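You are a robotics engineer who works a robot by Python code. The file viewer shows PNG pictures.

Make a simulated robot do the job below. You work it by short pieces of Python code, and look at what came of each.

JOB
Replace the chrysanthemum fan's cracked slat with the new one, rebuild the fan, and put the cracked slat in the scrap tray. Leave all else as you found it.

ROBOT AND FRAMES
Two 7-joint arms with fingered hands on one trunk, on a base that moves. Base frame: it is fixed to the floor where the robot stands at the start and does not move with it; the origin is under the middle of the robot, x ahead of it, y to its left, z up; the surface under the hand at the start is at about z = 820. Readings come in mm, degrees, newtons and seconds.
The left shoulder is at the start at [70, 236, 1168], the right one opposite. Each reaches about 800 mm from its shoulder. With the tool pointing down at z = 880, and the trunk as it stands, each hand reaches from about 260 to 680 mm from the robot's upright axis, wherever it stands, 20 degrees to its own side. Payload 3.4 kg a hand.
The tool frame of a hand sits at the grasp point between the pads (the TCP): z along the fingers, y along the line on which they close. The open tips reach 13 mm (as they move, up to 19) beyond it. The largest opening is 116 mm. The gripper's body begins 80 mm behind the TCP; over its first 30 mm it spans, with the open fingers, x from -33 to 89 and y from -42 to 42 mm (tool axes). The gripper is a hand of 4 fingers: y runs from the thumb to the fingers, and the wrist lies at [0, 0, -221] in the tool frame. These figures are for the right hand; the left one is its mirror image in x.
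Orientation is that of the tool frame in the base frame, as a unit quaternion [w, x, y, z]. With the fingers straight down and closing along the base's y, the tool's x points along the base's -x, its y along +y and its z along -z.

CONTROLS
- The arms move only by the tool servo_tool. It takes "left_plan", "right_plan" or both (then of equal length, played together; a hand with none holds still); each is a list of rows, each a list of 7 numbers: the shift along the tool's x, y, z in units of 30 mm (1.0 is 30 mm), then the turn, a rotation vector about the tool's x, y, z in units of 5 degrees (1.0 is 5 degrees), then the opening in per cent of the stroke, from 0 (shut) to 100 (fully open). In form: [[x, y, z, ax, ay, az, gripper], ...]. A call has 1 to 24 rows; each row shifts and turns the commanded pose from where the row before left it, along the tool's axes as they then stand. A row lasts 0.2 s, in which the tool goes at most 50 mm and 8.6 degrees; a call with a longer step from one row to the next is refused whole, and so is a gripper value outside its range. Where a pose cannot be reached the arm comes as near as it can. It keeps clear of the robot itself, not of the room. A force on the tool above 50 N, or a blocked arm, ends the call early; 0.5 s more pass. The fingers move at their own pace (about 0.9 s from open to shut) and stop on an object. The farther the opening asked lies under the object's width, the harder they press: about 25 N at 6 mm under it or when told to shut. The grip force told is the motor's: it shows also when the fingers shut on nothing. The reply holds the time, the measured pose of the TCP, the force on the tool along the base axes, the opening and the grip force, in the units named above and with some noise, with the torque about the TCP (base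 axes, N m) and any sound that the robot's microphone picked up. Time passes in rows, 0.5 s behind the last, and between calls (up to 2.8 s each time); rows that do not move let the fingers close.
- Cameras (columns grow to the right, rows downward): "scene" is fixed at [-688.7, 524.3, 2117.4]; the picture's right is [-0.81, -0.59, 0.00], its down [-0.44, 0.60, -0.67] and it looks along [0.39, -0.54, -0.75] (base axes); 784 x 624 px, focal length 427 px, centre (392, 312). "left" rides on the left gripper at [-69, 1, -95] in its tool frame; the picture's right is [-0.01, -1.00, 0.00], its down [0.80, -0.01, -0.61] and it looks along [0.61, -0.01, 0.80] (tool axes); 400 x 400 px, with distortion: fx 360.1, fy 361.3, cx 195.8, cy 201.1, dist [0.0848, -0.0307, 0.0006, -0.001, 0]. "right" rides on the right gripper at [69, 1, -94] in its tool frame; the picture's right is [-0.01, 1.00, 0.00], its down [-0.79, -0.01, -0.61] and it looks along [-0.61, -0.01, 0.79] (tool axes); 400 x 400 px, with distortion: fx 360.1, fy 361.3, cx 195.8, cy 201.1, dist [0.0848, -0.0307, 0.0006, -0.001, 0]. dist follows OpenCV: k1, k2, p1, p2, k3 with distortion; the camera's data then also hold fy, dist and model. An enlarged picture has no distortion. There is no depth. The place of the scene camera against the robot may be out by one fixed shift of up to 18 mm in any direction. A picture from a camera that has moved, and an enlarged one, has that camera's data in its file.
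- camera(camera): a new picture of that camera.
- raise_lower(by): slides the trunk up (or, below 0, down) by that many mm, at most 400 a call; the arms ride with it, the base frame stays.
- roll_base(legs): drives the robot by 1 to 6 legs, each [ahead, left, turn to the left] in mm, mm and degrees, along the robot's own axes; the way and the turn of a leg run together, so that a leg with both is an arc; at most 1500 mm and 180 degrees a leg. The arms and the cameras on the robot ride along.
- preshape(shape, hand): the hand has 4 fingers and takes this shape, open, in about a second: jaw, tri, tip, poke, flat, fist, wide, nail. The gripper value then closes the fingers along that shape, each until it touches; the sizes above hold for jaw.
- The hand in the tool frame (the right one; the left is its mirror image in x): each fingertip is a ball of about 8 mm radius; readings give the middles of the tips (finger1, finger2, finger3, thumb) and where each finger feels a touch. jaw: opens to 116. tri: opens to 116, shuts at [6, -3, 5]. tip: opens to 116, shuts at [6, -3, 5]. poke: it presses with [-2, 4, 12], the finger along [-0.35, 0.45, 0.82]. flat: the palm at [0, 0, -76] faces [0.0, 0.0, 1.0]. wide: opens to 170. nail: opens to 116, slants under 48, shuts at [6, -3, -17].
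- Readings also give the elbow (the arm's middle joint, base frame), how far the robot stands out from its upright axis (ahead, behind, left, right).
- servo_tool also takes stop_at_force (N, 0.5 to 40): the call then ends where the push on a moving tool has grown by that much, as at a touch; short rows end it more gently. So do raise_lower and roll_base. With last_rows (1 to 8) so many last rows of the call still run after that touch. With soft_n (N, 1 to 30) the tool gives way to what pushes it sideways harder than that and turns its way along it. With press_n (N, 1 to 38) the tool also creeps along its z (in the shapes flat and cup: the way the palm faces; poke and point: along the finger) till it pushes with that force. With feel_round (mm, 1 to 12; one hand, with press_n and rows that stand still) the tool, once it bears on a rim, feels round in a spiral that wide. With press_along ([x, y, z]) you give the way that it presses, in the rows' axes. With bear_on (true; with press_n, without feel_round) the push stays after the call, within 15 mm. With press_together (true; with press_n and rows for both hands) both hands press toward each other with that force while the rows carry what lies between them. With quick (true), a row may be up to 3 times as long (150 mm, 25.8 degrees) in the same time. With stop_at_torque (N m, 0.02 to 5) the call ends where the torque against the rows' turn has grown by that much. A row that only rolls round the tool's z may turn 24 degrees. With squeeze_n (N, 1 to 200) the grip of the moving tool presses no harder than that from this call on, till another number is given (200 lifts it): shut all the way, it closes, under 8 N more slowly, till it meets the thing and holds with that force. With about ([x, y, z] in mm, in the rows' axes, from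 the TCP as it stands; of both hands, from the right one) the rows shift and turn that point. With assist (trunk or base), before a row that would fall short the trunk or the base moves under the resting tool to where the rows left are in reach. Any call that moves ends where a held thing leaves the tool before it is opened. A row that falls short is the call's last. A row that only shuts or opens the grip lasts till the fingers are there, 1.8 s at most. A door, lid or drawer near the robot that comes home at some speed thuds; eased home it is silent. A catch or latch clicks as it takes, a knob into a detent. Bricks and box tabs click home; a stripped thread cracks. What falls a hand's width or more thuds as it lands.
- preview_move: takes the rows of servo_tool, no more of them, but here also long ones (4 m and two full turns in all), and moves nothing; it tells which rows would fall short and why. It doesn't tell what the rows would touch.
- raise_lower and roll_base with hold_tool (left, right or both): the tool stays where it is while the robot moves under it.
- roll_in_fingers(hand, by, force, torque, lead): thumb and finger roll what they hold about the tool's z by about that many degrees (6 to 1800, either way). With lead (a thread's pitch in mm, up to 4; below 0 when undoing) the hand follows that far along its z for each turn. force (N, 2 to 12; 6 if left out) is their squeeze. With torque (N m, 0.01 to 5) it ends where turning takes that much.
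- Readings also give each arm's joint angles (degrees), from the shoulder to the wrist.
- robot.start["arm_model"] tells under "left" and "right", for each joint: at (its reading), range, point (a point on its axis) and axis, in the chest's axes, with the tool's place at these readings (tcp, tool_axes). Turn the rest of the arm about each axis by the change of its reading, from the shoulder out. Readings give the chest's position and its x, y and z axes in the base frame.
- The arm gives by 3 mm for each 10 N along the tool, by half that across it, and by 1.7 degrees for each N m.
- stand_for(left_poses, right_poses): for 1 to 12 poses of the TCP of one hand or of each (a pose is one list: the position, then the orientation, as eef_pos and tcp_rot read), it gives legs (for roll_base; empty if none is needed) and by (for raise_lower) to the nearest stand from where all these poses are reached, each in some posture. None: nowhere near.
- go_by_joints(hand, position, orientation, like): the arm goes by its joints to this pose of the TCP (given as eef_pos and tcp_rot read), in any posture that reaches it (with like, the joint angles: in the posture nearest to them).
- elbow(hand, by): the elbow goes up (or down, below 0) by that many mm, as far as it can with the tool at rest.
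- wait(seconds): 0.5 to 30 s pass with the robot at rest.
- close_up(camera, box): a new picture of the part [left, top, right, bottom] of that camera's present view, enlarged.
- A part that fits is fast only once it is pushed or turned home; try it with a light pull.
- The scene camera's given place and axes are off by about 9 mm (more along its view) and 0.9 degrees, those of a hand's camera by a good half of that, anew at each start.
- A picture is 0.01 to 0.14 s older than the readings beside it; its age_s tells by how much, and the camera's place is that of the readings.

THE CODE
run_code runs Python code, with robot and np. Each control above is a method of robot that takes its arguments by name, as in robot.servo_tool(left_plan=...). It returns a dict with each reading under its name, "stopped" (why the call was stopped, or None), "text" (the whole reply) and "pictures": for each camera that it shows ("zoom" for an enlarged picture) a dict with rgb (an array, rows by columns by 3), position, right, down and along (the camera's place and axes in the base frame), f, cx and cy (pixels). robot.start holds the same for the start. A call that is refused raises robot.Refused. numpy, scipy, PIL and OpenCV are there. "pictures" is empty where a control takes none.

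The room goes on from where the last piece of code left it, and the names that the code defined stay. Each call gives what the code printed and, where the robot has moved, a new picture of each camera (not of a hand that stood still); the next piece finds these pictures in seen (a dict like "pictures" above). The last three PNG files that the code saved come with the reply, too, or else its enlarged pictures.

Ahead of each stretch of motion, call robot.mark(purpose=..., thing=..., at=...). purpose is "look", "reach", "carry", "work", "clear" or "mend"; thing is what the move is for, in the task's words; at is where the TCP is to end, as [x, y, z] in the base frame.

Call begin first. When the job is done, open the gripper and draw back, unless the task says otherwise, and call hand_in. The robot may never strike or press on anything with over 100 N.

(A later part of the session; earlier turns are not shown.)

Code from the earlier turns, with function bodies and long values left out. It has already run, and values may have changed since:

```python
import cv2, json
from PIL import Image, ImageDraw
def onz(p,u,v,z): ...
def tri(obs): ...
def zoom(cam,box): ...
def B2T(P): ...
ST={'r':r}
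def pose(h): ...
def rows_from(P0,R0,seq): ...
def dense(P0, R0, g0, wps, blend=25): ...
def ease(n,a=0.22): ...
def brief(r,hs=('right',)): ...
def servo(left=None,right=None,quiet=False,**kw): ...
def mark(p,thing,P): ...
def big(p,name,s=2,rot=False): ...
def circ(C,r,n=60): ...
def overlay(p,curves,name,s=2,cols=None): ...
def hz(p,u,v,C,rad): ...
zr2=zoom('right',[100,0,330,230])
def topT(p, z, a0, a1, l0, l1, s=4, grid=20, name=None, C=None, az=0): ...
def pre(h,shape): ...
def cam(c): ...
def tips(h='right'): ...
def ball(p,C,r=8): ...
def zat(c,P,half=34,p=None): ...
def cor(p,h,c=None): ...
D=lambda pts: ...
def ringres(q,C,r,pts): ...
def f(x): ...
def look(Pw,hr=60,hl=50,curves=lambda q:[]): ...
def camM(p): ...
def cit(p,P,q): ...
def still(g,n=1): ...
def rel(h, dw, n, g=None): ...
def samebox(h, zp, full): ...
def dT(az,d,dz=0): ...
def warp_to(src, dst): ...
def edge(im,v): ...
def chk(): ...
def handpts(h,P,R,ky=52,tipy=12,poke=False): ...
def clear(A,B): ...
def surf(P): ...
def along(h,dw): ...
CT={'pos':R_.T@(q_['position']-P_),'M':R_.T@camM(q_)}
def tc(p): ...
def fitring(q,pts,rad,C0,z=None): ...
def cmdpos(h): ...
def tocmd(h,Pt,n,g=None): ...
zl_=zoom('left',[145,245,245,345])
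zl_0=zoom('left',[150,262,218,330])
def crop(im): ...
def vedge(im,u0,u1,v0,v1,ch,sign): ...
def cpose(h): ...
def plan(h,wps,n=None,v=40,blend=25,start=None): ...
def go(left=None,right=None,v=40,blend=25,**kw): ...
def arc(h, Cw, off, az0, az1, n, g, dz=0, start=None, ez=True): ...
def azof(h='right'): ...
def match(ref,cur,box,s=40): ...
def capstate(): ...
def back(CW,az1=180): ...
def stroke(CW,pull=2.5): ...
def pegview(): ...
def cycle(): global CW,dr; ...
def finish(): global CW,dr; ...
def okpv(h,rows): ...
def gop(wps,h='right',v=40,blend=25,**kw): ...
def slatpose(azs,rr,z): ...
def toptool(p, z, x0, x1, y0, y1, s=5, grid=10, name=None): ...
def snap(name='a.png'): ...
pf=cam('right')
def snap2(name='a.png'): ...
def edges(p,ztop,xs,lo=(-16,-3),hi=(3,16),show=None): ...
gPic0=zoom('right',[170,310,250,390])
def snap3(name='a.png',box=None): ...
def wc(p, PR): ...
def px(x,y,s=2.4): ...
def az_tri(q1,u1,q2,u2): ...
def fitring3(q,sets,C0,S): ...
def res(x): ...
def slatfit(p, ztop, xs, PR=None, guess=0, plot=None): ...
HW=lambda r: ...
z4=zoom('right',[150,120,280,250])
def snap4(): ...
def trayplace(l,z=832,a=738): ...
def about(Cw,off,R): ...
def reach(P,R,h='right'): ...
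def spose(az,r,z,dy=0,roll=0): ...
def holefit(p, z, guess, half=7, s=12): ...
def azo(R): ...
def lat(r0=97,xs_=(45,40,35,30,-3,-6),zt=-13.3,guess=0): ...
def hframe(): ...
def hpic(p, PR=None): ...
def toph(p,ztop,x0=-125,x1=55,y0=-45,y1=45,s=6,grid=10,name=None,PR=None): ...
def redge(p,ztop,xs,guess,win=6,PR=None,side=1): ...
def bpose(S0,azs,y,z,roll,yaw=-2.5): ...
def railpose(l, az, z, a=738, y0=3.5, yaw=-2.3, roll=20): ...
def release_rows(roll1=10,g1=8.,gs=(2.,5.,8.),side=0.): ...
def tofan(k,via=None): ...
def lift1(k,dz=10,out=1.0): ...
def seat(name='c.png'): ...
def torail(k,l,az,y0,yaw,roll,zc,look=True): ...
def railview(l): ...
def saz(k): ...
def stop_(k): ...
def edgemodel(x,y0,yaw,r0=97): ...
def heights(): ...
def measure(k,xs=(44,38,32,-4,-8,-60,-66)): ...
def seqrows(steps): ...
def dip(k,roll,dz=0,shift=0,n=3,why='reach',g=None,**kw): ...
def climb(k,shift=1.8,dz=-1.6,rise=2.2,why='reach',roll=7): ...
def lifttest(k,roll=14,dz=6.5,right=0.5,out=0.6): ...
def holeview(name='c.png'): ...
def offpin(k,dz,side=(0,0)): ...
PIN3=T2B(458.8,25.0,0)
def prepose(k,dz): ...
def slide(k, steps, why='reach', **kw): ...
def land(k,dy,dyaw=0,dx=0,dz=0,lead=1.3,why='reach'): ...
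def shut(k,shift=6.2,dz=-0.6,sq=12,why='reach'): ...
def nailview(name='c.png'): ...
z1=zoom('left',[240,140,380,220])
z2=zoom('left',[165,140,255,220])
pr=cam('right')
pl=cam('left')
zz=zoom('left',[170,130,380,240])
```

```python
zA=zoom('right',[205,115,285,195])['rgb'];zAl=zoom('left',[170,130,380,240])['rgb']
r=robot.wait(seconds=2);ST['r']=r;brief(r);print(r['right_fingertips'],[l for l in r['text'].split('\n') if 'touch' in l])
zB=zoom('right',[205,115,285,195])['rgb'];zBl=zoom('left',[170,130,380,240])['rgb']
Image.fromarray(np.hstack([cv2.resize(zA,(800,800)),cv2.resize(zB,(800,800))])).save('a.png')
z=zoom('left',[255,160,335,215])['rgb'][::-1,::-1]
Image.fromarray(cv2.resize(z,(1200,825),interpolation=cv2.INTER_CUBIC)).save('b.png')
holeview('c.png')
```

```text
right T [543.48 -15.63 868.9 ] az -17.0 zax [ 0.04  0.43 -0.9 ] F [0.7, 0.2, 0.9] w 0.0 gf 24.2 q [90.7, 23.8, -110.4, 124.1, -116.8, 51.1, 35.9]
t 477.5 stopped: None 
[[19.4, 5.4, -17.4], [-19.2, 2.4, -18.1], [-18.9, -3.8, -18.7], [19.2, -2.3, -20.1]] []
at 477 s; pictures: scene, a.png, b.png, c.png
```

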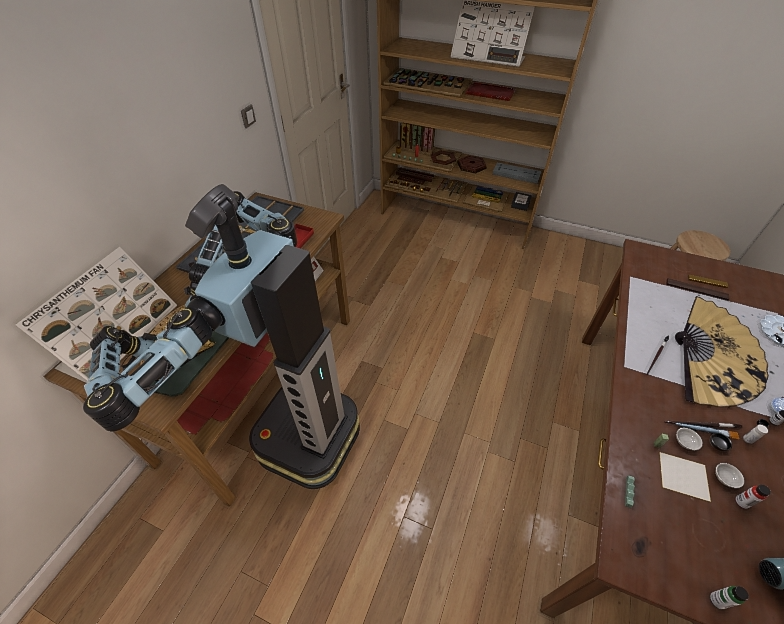

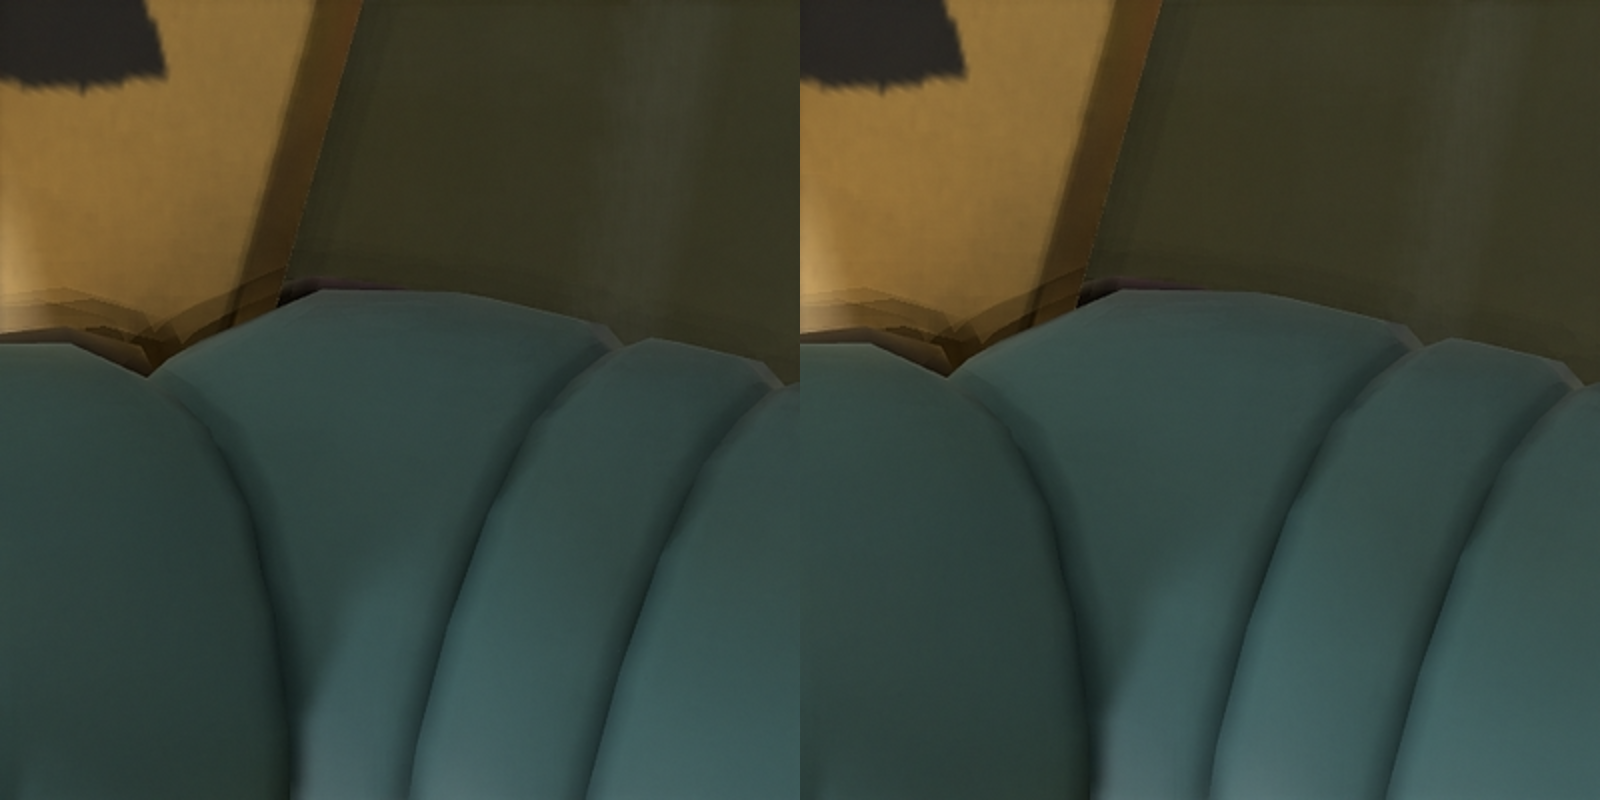

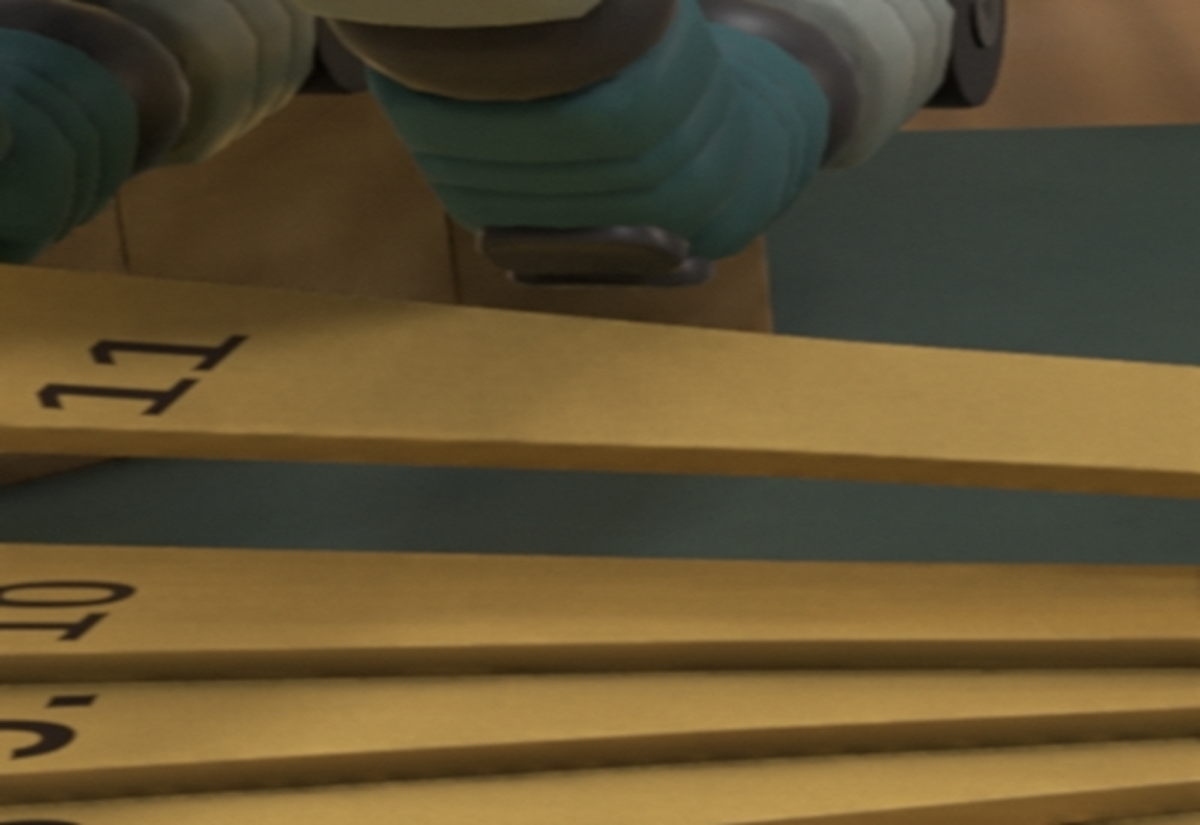

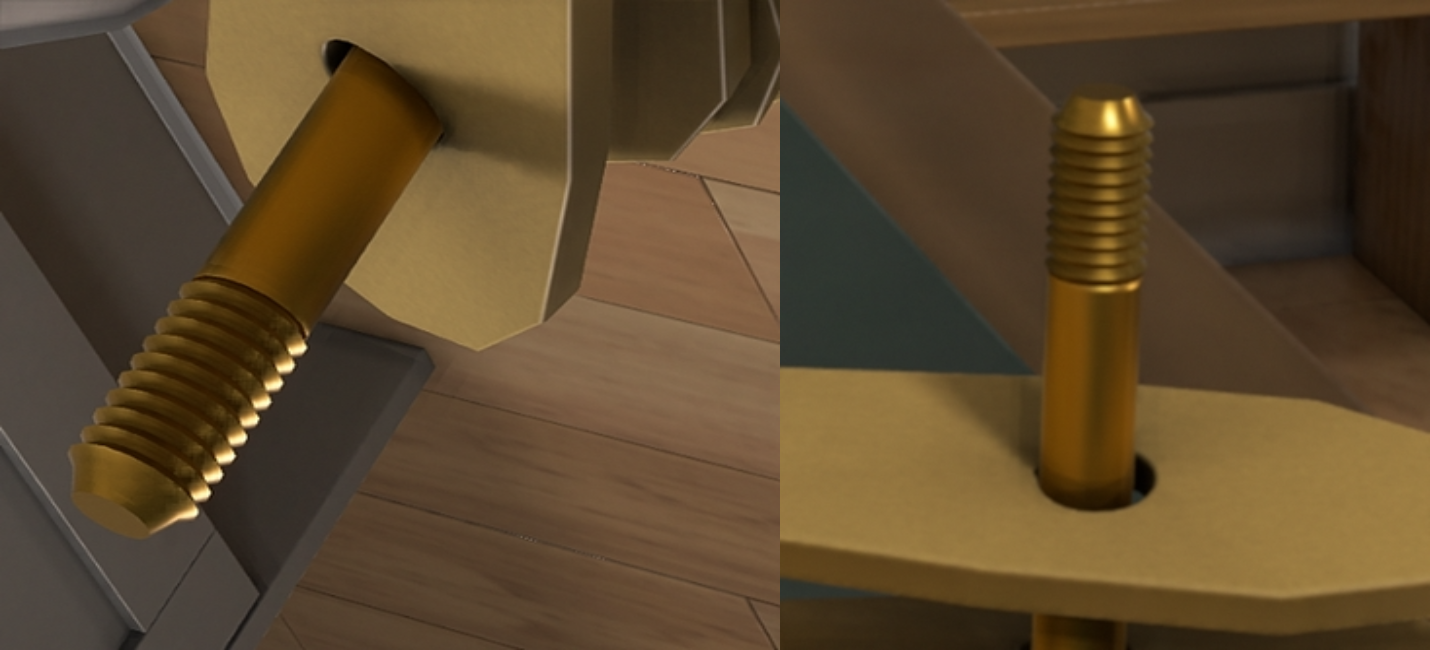

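```python
import os
fs=sorted(os.listdir('/workdir/runs/start0'));print(len(fs),fs[:10],fs[-20:])
pics=[k for k,v in globals().items() if isinstance(v,dict) and 'rgb' in v]
print([(k,globals()[k]['rgb'].shape[:2],B2T(np.array(globals()[k]['position'])).round(0).tolist()) for k in pics])
pl=cam('left');print(B2T(np.array(pl['position'])),pl['along'])
Image.fromarray(cv2.resize(pl['rgb'][::-1,::-1],(1000,1000))).save('a.png')
```

```text
15 ['.link', '.mark', '.new', '.shown', 'a.png', 'b.png', 'c.png', 'left.png', 'map.png', 'mapl.png'] ['.link', '.mark', '.new', '.shown', 'a.png', 'b.png', 'c.png', 'left.png', 'map.png', 'mapl.png', 'mapr.png', 'now.json', 'pics', 'printed.txt', 'right.png']
[('p', (400, 400), [540.0, -121.0, 951.0]), ('zl', (400, 400), [544.0, 295.0, 1033.0]), ('zb', (400, 400), [473.0, -32.0, 962.0]), ('zt', (624, 784), [-558.0, 662.0, 2117.0]), ('zq', (624, 784), [-558.0, 662.0, 2117.0]), ('a', (400, 400), [475.0, -24.0, 985.0]), ('q', (400, 400), [807.0, -426.0, 914.0]), ('zc0', (624, 784), [-558.0, 662.0, 2117.0]), ('zc1', (624, 784), [-558.0, 662.0, 2117.0]), ('zn', (624, 784), [-558.0, 662.0, 2117.0]), ('z1', (400, 400), [532.0, 253.0, 966.0]), ('z2', (400, 400), [532.0, 253.0, 966.0]), ('z3', (400, 400), [531.0, 252.0, 965.0]), ('pr', (400, 400), [602.0, -65.0, 948.0]), ('pl', (400, 400), [532.0, 253.0, 966.0]), ('zl2', (400, 400), [544.0, 295.0, 1033.0]), ('zr2', (400, 400), [574.0, -96.0, 1114.0]), ('zr3', (400, 400), [469.0, -45.0, 1026.0]), ('zl3', (400, 400), [545.0, 295.0, 1033.0]), ('zr4', (400, 400), [469.0, -45.0, 1026.0]), ('b', (400, 400), [544.0, 293.0, 1033.0]), ('zl_a', (400, 400), [545.0, 295.0, 1033.0]), ('zl_b', (400, 400), [545.0, 295.0, 1033.0]), ('zl_c', (400, 400), [545.0, 295.0, 1033.0]), ('a2', (400, 400), [470.0, -28.0, 990.0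]), ('z3_', (400, 400), [469.0, -31.0, 987.0]), ('p0', (400, 400), [468.0, -31.0, 988.0]), ('a3', (400, 400), [469.0, -31.0, 987.0]), ('a4', (400, 400), [469.0, -31.0, 988.0]), ('a5', (400, 400), [422.0, -15.0, 988.0]), ('zl_', (400, 400), [597.0, 135.0, 896.0]), ('pA', (400, 400), [804.0, -308.0, 980.0]), ('pB', (400, 400), [804.0, -308.0, 946.0]), ('zl_0', (400, 400), [597.0, 134.0, 896.0]), ('zl_1', (400, 400), [597.0, 134.0, 896.0]), ('zl_2', (400, 400), [598.0, 134.0, 896.0]), ('L1', (400, 400), [530.0, 252.0, 964.0]), ('L2', (400, 400), [530.0, 252.0, 964.0]), ('Rref', (400, 400), [422.0, -15.0, 988.0]), ('Lref', (400, 400), [530.0, 252.0, 964.0]), ('L2ref', (400, 400), [530.0, 252.0, 964.0]), ('zP0', (400, 400), [530.0, 252.0, 964.0]), ('zP', (400, 400), [531.0, 252.0, 965.0]), ('zT', (400, 400), [408.0, 20.0, 992.0]), ('zU', (400, 400), [408.0, 20.0, 992.0]), ('La', (400, 400), [530.0, 252.0, 964.0]), ('Lb', (400, 400), [531.0, 252.0, 965.0]), ('capPic', (400, 400), [539.0, -359.0, 927.0]), ('zn1', (400, 400), [530.0, 252.0, 965.0]), ('zn2', (400, 400), [530.0, 252.0, 965.0]), ('zw', (400, 400), [473.0, -32.0, 959.0]), ('zn3', (400, 400), [470.0, -32.0, 1009.0]), ('za', (400, 400), [473.0, -30.0, 958.0]), ('pf', (400, 400), [520.0, -170.0, 986.0]), ('z0', (400, 400), [531.0, 252.0, 964.0]), ('ps', (624, 784), [-558.0, 662.0, 2117.0]), ('gPic0', (400, 400), [511.0, -110.0, 961.0]), ('zz', (400, 400), [532.0, 253.0, 966.0]), ('z4', (400, 400), [536.0, -126.0, 953.0]), ('z5', (400, 400), [531.0, 252.0, 965.0]), ('qa', (400, 400), [802.0, -301.0, 977.0]), ('qb', (400, 400), [802.0, -303.0, 944.0]), ('p1', (400, 400), [817.0, -390.0, 911.0]), ('p2', (400, 400), [816.0, -358.0, 912.0]), ('zW', (400, 400), [804.0, -360.0, 920.0]), ('qW', (400, 400), [804.0, -352.0, 918.0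]), ('q2', (400, 400), [802.0, -303.0, 922.0]), ('p3', (400, 400), [804.0, -337.0, 919.0]), ('q3', (400, 400), [803.0, -330.0, 918.0]), ('p4', (400, 400), [805.0, -350.0, 918.0]), ('p5', (400, 400), [804.0, -360.0, 920.0]), ('q4', (400, 400), [804.0, -344.0, 917.0]), ('q5', (400, 400), [804.0, -352.0, 918.0]), ('Z0', (400, 400), [531.0, 252.0, 965.0]), ('Z1', (400, 400), [531.0, 252.0, 965.0])]
[532.16 252.8  965.4 ] [-0.09 -0.95 -0.31]
at 477 s; pictures: a.png
```

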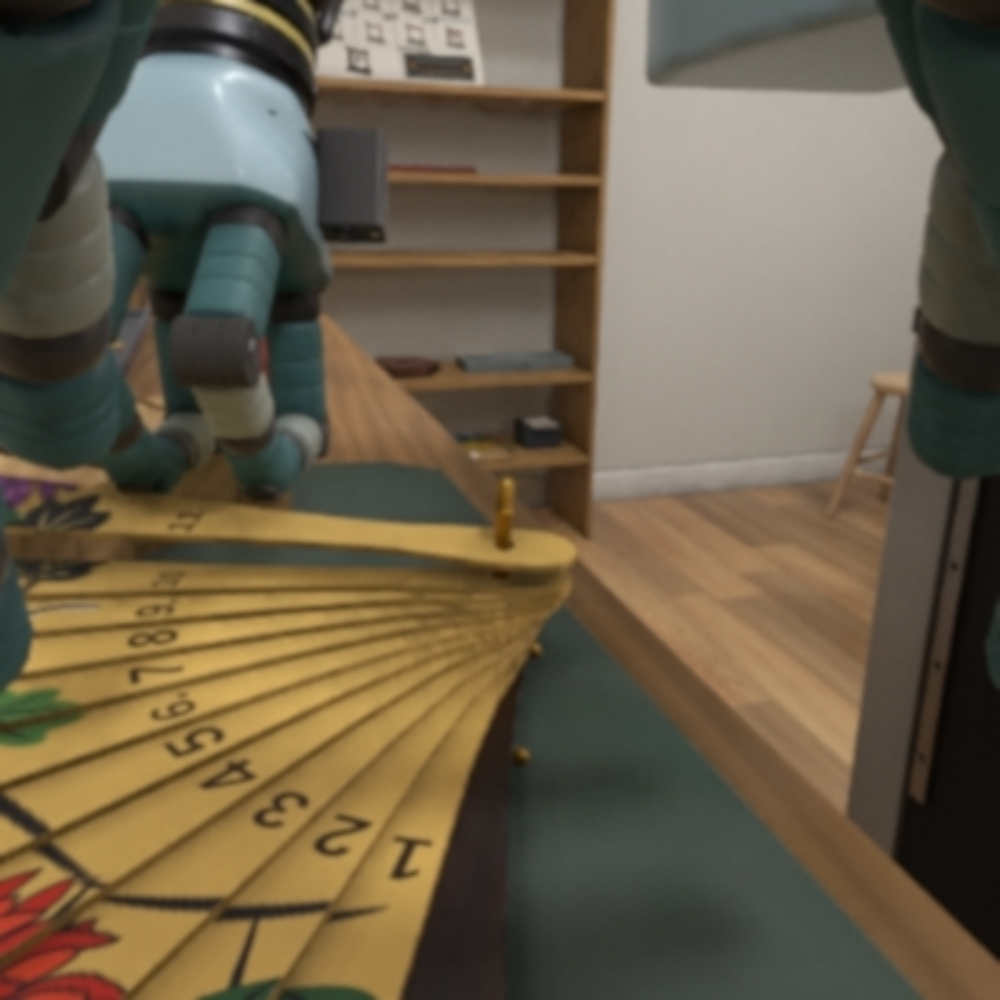

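```python
fs=sorted(os.listdir('/workdir/runs/start0/pics'));print(len(fs),fs[:6],fs[-12:])
def mos(L,n=3,s=600):
    ims=[cv2.resize(np.ascontiguousarray(x),(s,s)) for x in L]
    while len(ims)%n: ims.append(np.zeros_like(ims[0]))
    return Image.fromarray(np.vstack([np.hstack(ims[i:i+n]) for i in range(0,len(ims),n)]))
mos([pf['rgb'],zr2['rgb'],zl_['rgb'],zl_0['rgb'],gPic0['rgb'],z4['rgb']]).save('a.png')
z=zoom('left',[330,130,400,220]);Image.fromarray(z['rgb'][::-1,::-1]).save('b.png')
```

```text
2416 ['000_left.json', '000_left.png', '000_right.json', '000_right.png', '000_scene.json', '000_scene.png'] ['994_zoom.json', '994_zoom.png', '995_zoom.json', '995_zoom.png', '996_zoom.json', '996_zoom.png', '997_left.json', '997_left.png', '997_right.json', '997_right.png', '997_scene.json', '997_scene.png']
at 477 s; pictures: a.png, b.png
```

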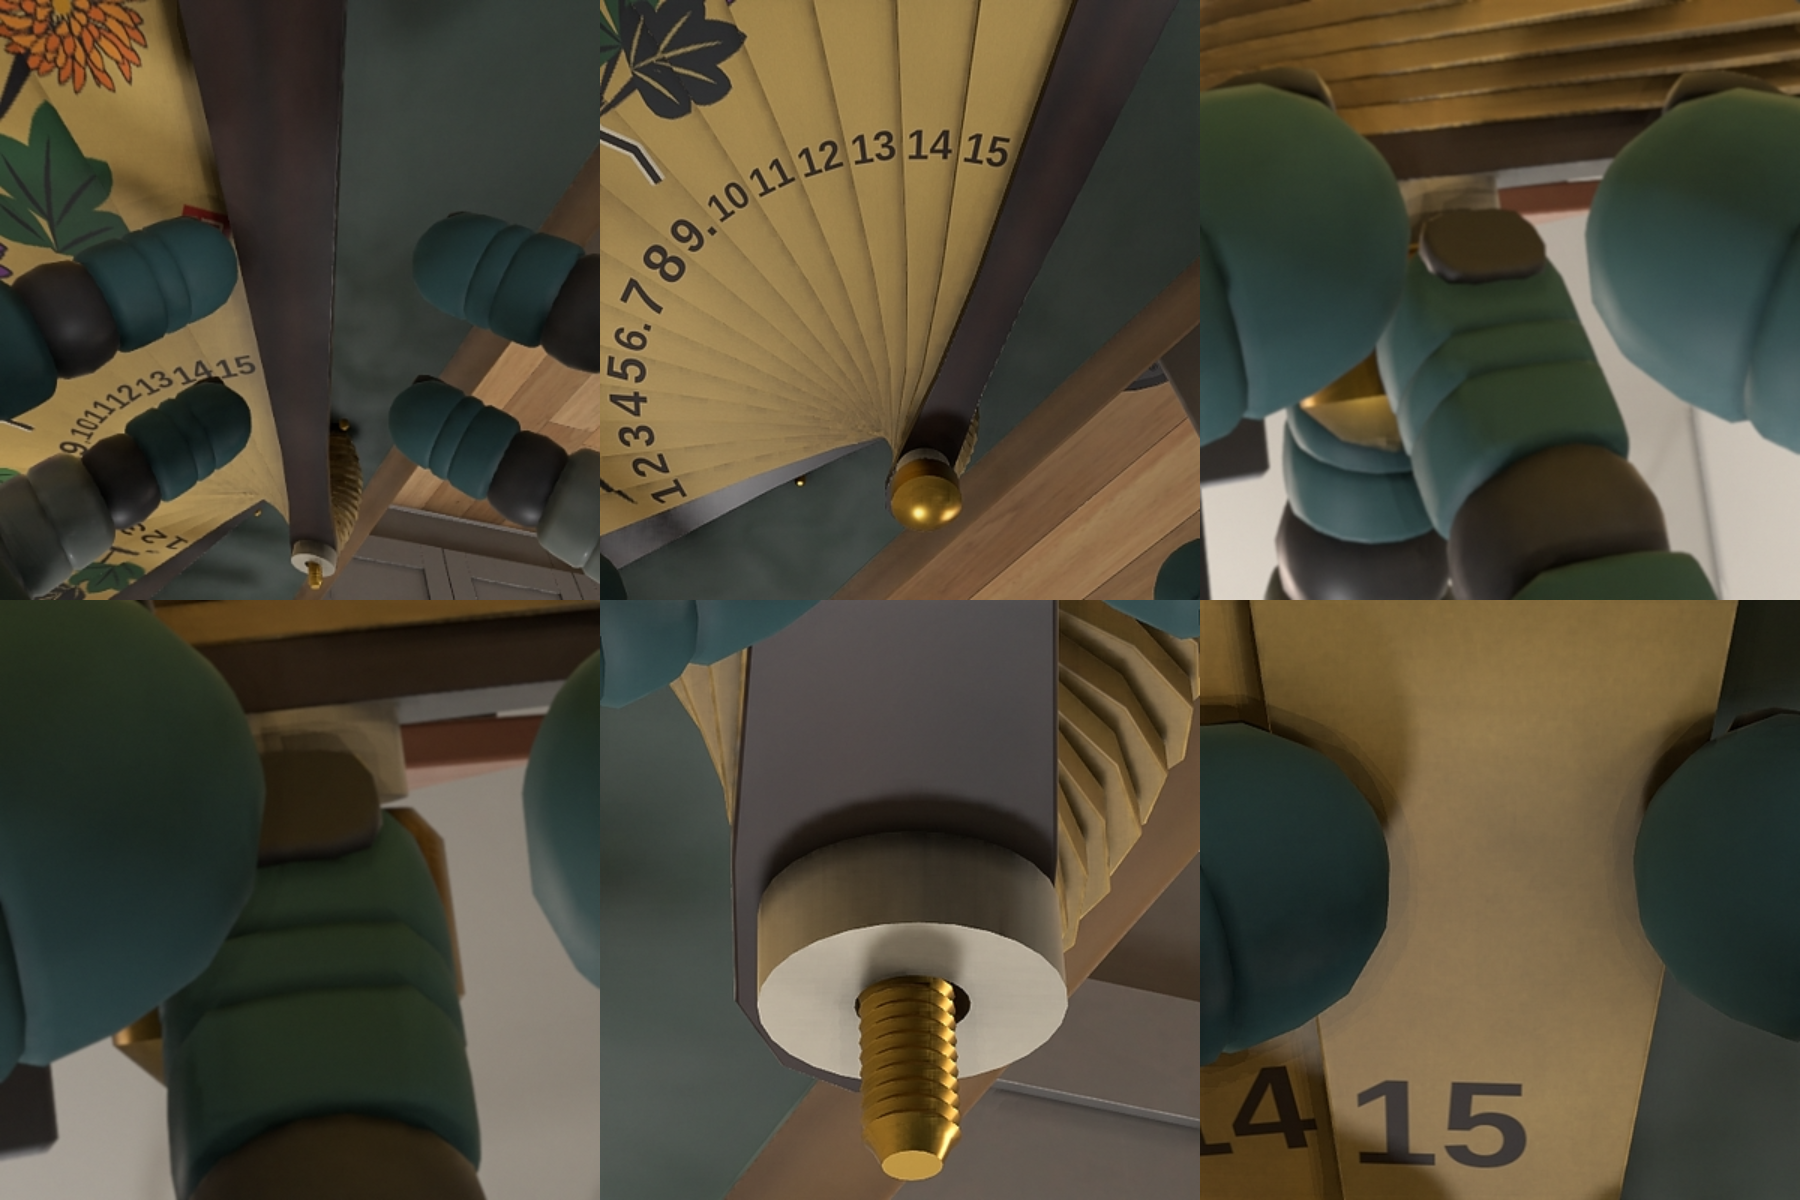

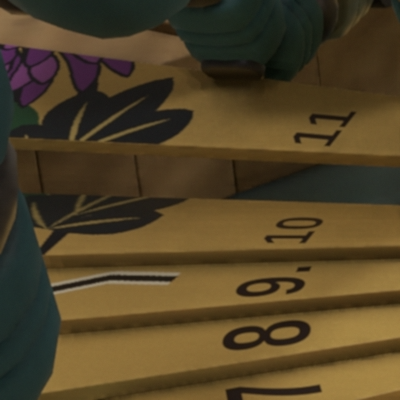

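```python
import json,glob
D='/workdir/runs/start0/pics/'
J=sorted(glob.glob(D+'*.json'),key=lambda f:int(os.path.basename(f).split('_')[0]))
print(json.load(open(J[-1])))
tgt=PIN3*np.array([1,1,0])+dT(saz(13),190,868)
cand=[]
for f in J:
    j=json.load(open(f))
    if 'position' not in j: continue
    pos=np.array(j['position']);d=tgt-pos;z=d@np.array(j['along'])
    if z<=0 or pos[2]>1500:continue
    u=j['cx']+j['f']*(d@np.array(j['right']))/z;v=j['cy']+j['f']*(d@np.array(j['down']))/z
    if 20<u<380 and 20<v<380:cand.append((os.path.basename(f)[:-5],B2T(pos).round(0).tolist(),round(j['f']/z,1),int(u),int(v)))
print(len(cand));last=None
for c in cand:
    if last is None or np.linalg.norm(np.array(c[1])-last[1])>8 or abs(c[2]-last[2])>0.5:print(c)
    last=c
```

```text
{'position': [464.2, 362.8, 965.4], 'right': [0.9961, -0.0877, -0.0096], 'down': [-0.0185, -0.3141, 0.9493], 'along': [-0.0863, -0.9453, -0.3144], 'f': 1625.4, 'cx': -504.4, 'cy': 316.0, 'age_s': 0.045}
15
('029_left', [544.0, 295.0, 1033.0], np.float64(0.9), 366, 226)
('282_right', [459.0, -248.0, 1016.0], np.float64(1.6), 38, 285)
('836_zoom', [531.0, 252.0, 965.0], np.float64(4.1), 355, 187)
('1302_zoom', [532.0, 253.0, 965.0], np.float64(4.9), 345, 359)
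at 477 s; pictures: none, as the robot has not moved
```

```python
L=[np.array(Image.open(D+n+'.png').convert('RGB')) for n in ['029_left','282_right','836_zoom']]
early=[os.path.basename(f)[:-5] for f in J[:70] if 'zoom' in f];print(early)
mos(L,3,640).save('a.png')
mos([np.array(Image.open(D+n+'.png').convert('RGB')) for n in early[:20]],5,380).save('b.png')
z=zoom('left',[270,150,370,250]);Image.fromarray(cv2.resize(z['rgb'][::-1,::-1],(800,800))).save('c.png')
```

```text
['002_zoom', '003_zoom', '004_zoom', '005_zoom', '006_zoom', '007_zoom', '008_zoom', '009_zoom', '010_zoom', '011_zoom', '012_zoom', '013_zoom', '014_zoom', '015_zoom', '016_zoom', '017_zoom', '018_zoom', '019_zoom', '022_zoom', '023_zoom', '024_zoom', '030_zoom', '031_zoom', '032_zoom', '033_zoom', '038_zoom', '039_zoom', '041_zoom', '044_zoom', '046_zoom', '059_zoom', '061_zoom', '064_zoom']
at 477 s; pictures: a.png, b.png, c.png
```

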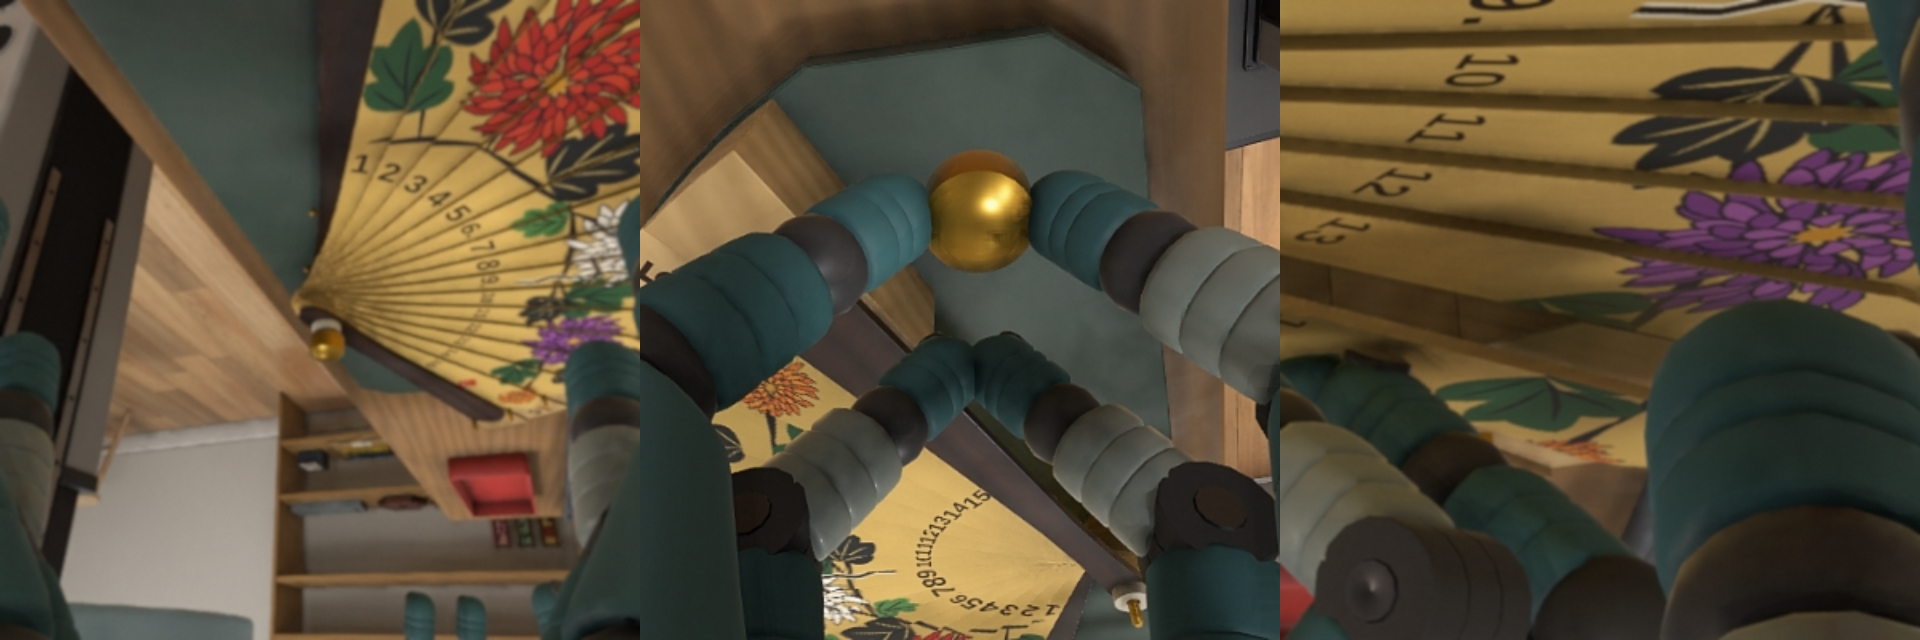

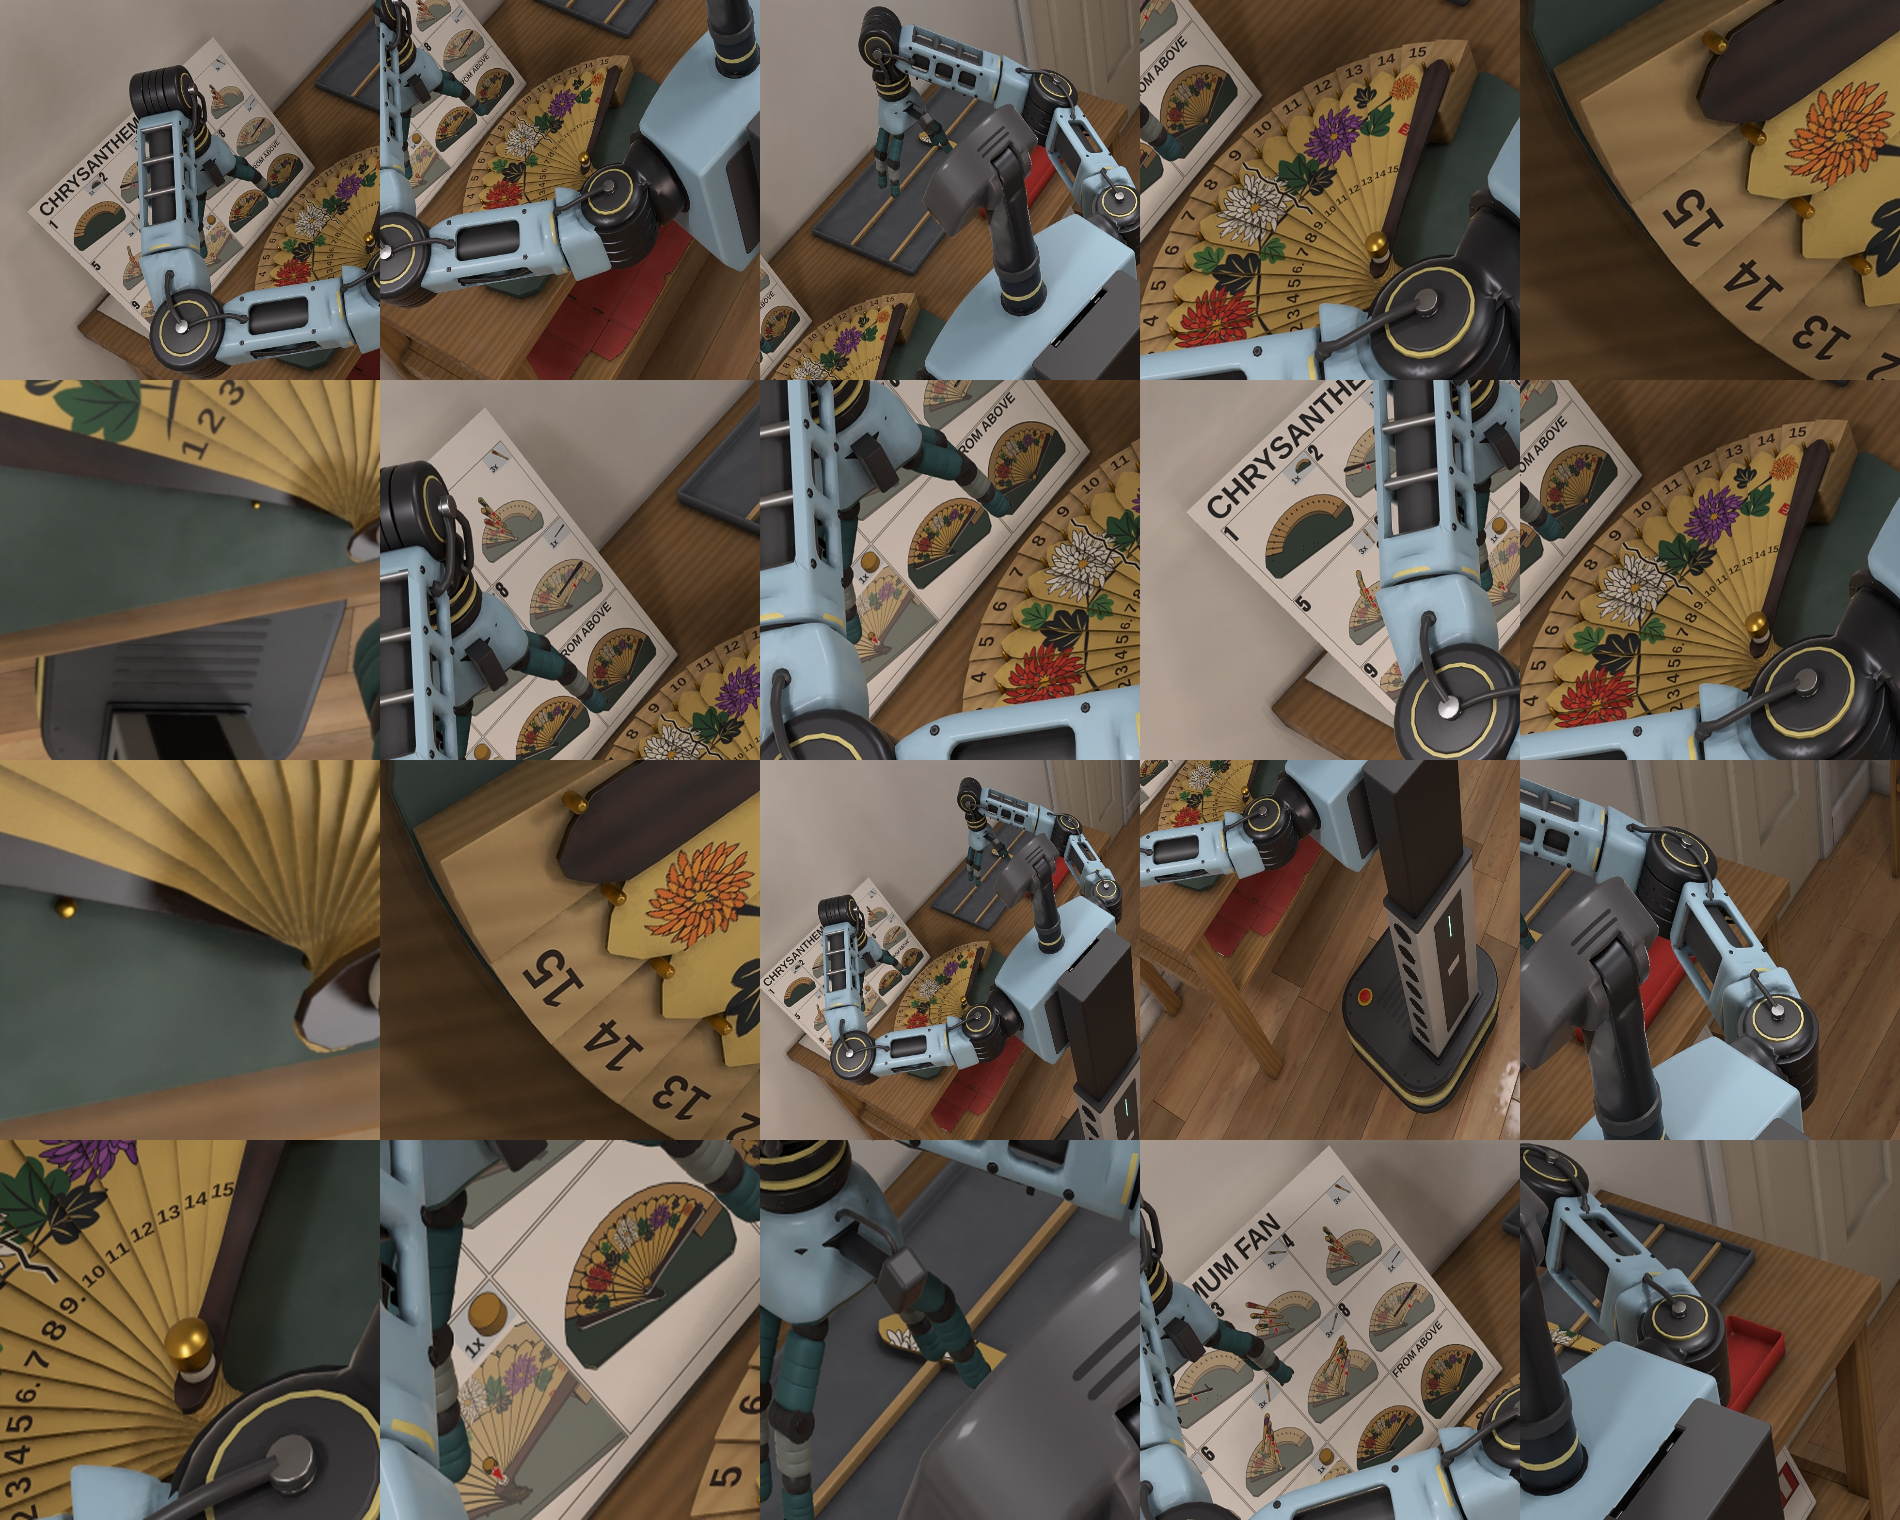

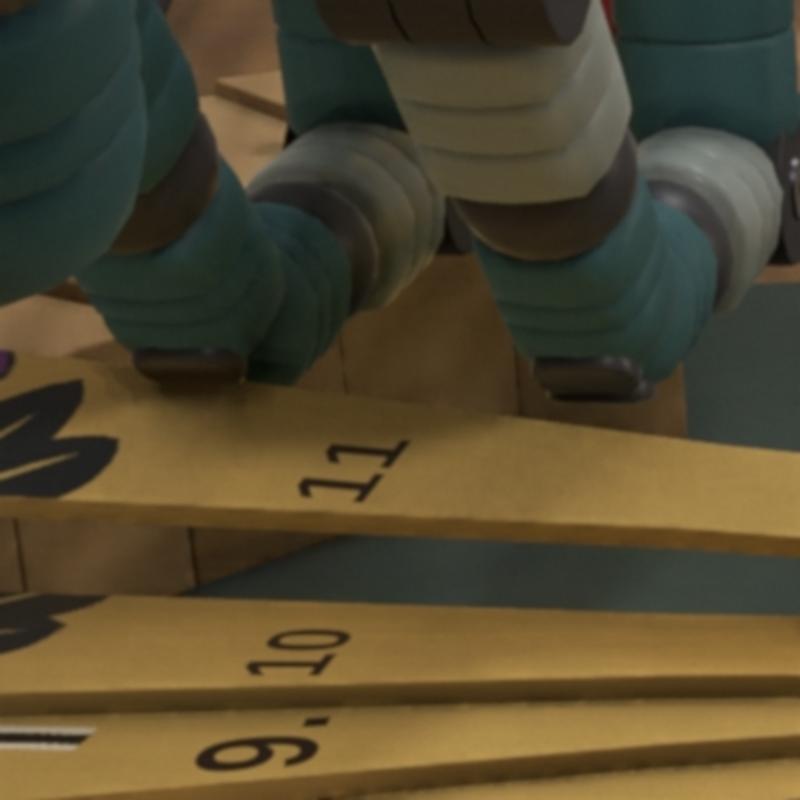

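```python
print(CT)
zr=zoom('right',[130,335,200,400]);zl=zoom('left',[175,170,220,215])
Image.fromarray(np.hstack([cv2.resize(zr['rgb'],(800,800)),cv2.resize(zl['rgb'],(800,800))])).save('a.png');print(zr['rgb'].shape,zl['rgb'].shape)
pr=cam('right');q=wc(pr,pose('right'))
topT(q,stop_(10),-10,160,-50,60,6,10,'b.png',C=(459.5,28),az=saz(10))
```

```text
{'pos': array([ 68.21,  -5.36, -90.21]), 'M': array([[-0.01, -0.79, -0.62],
       [ 1.  , -0.01,  0.  ],
       [-0.01, -0.62,  0.79]])}
(400, 400, 3) (400, 400, 3)
at 477 s; pictures: a.png, b.png
```

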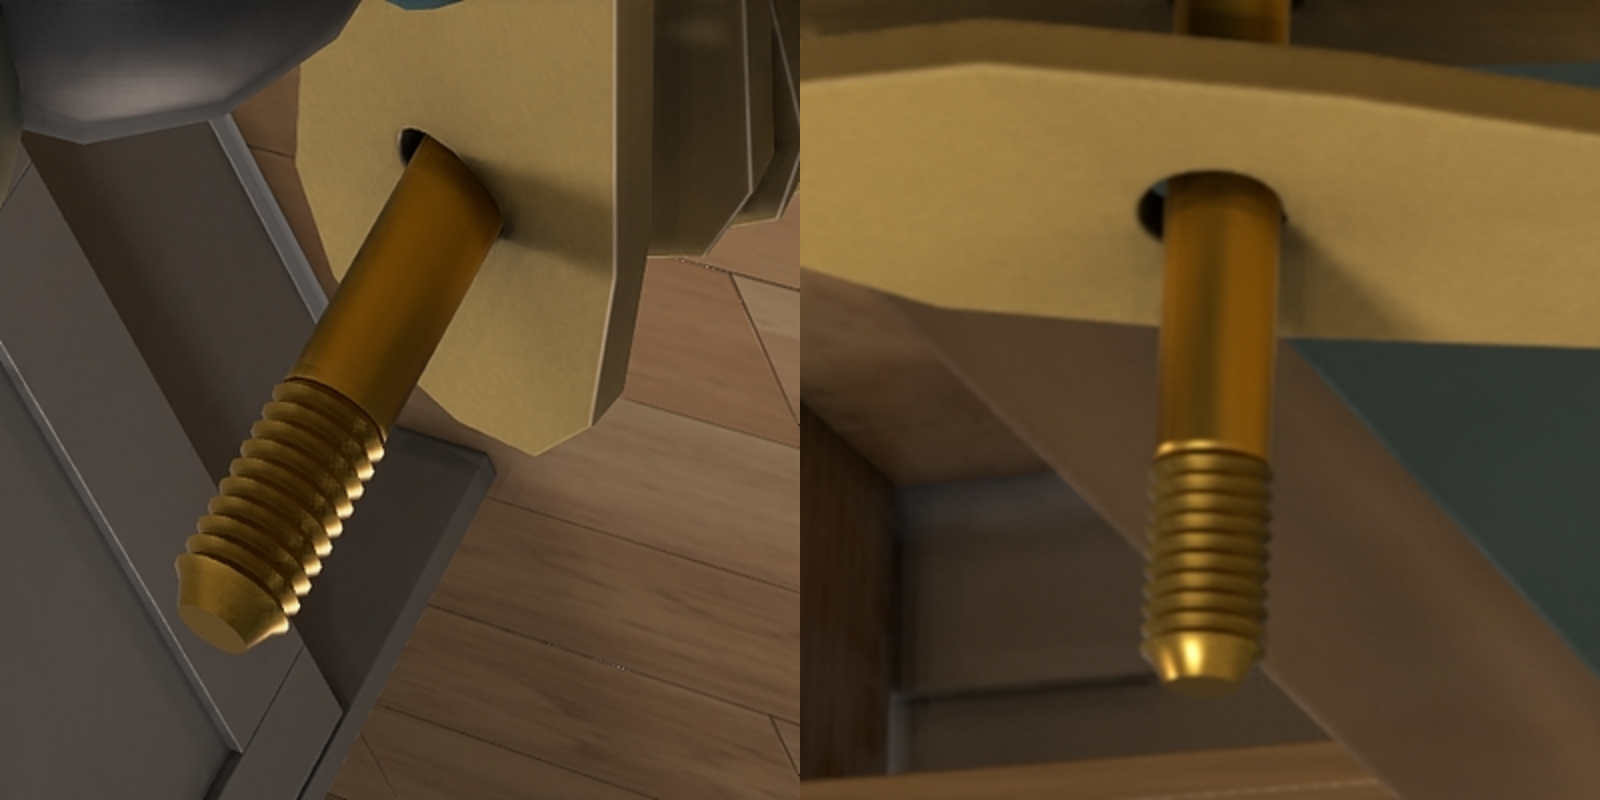

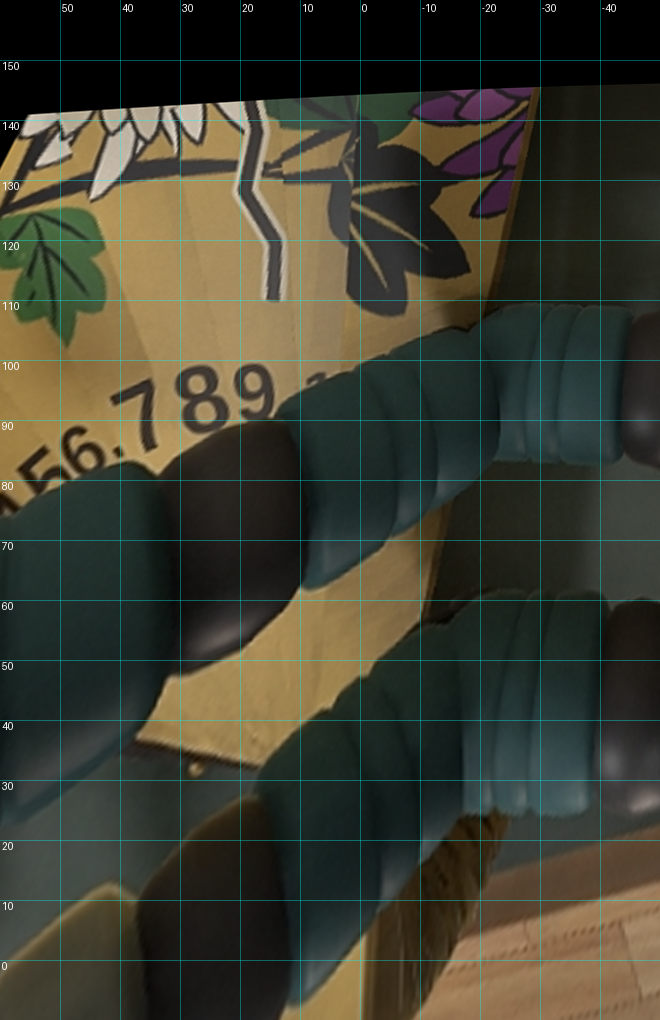

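```python
qr=wc(zr,pose('right'))
Pp,res=tri([(qr,215/2-.5,627/2-.5),(zl,400/2-.5,686/2-.5)]);print('pin top',B2T(Pp),res)
for z in (891,893,895): print(z,B2T(onz(qr,215/2-.5,627/2-.5,z)),B2T(onz(zl,400/2-.5,686/2-.5,z)))
Ph_,res=tri([(qr,455/2-.5,183/2-.5),(zl,412/2-.5,213/2-.5)]);print('hole',B2T(Ph_),res)
zN=zoom('right',[205,115,285,195]);qN=wc(zN,pose('right'))
for z in (876,878,880):
    E1=onz(qN,235/2,325/2,z);E2=onz(qN,325/2,0,z);d=B2T(E1)-B2T(Pp);d2=B2T(E2)-B2T(Pp)
    r1=np.hypot(*d[:2]);r2=np.hypot(*d2[:2])
    print(z,'edge r %.1f az %.2f centre az %.2f | r %.1f centre az %.2f'%(r1,np.degrees(np.arctan2(d[1],d[0])),np.degrees(np.arctan2(d[1],d[0])+np.arcsin(HW(r1)/r1)),r2,np.degrees(np.arctan2(d2[1],d2[0])+np.arcsin(HW(r2)/r2))))
print(saz(11),saz(14))
# left edges of the lying slats
topT(q,stop_(9),100,145,-25,45,14,5,'b.png',C=B2T(Pp)[:2],az=saz(9))
```

```text
pin top [461.04  28.11 893.09] [0.42, 0.42]
891 [455.12  32.07 891.  ] [459.55  22.83 891.  ]
893 [459.77  28.81 893.  ] [461.5   29.01 893.  ]
895 [464.42  25.55 895.  ] [463.46  35.19 895.  ]
hole [461.43  28.29 873.58] [0.34, 0.34]
876 edge r 116.5 az -29.26 centre az -23.65 | r 125.9 centre az -23.66
878 edge r 117.8 az -29.48 centre az -23.88 | r 126.9 centre az -23.87
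880 edge r 119.1 az -29.69 centre az -24.10 | r 128.0 centre az -24.08
-24.7 -50.49999999999999
at 477 s; pictures: b.png
```

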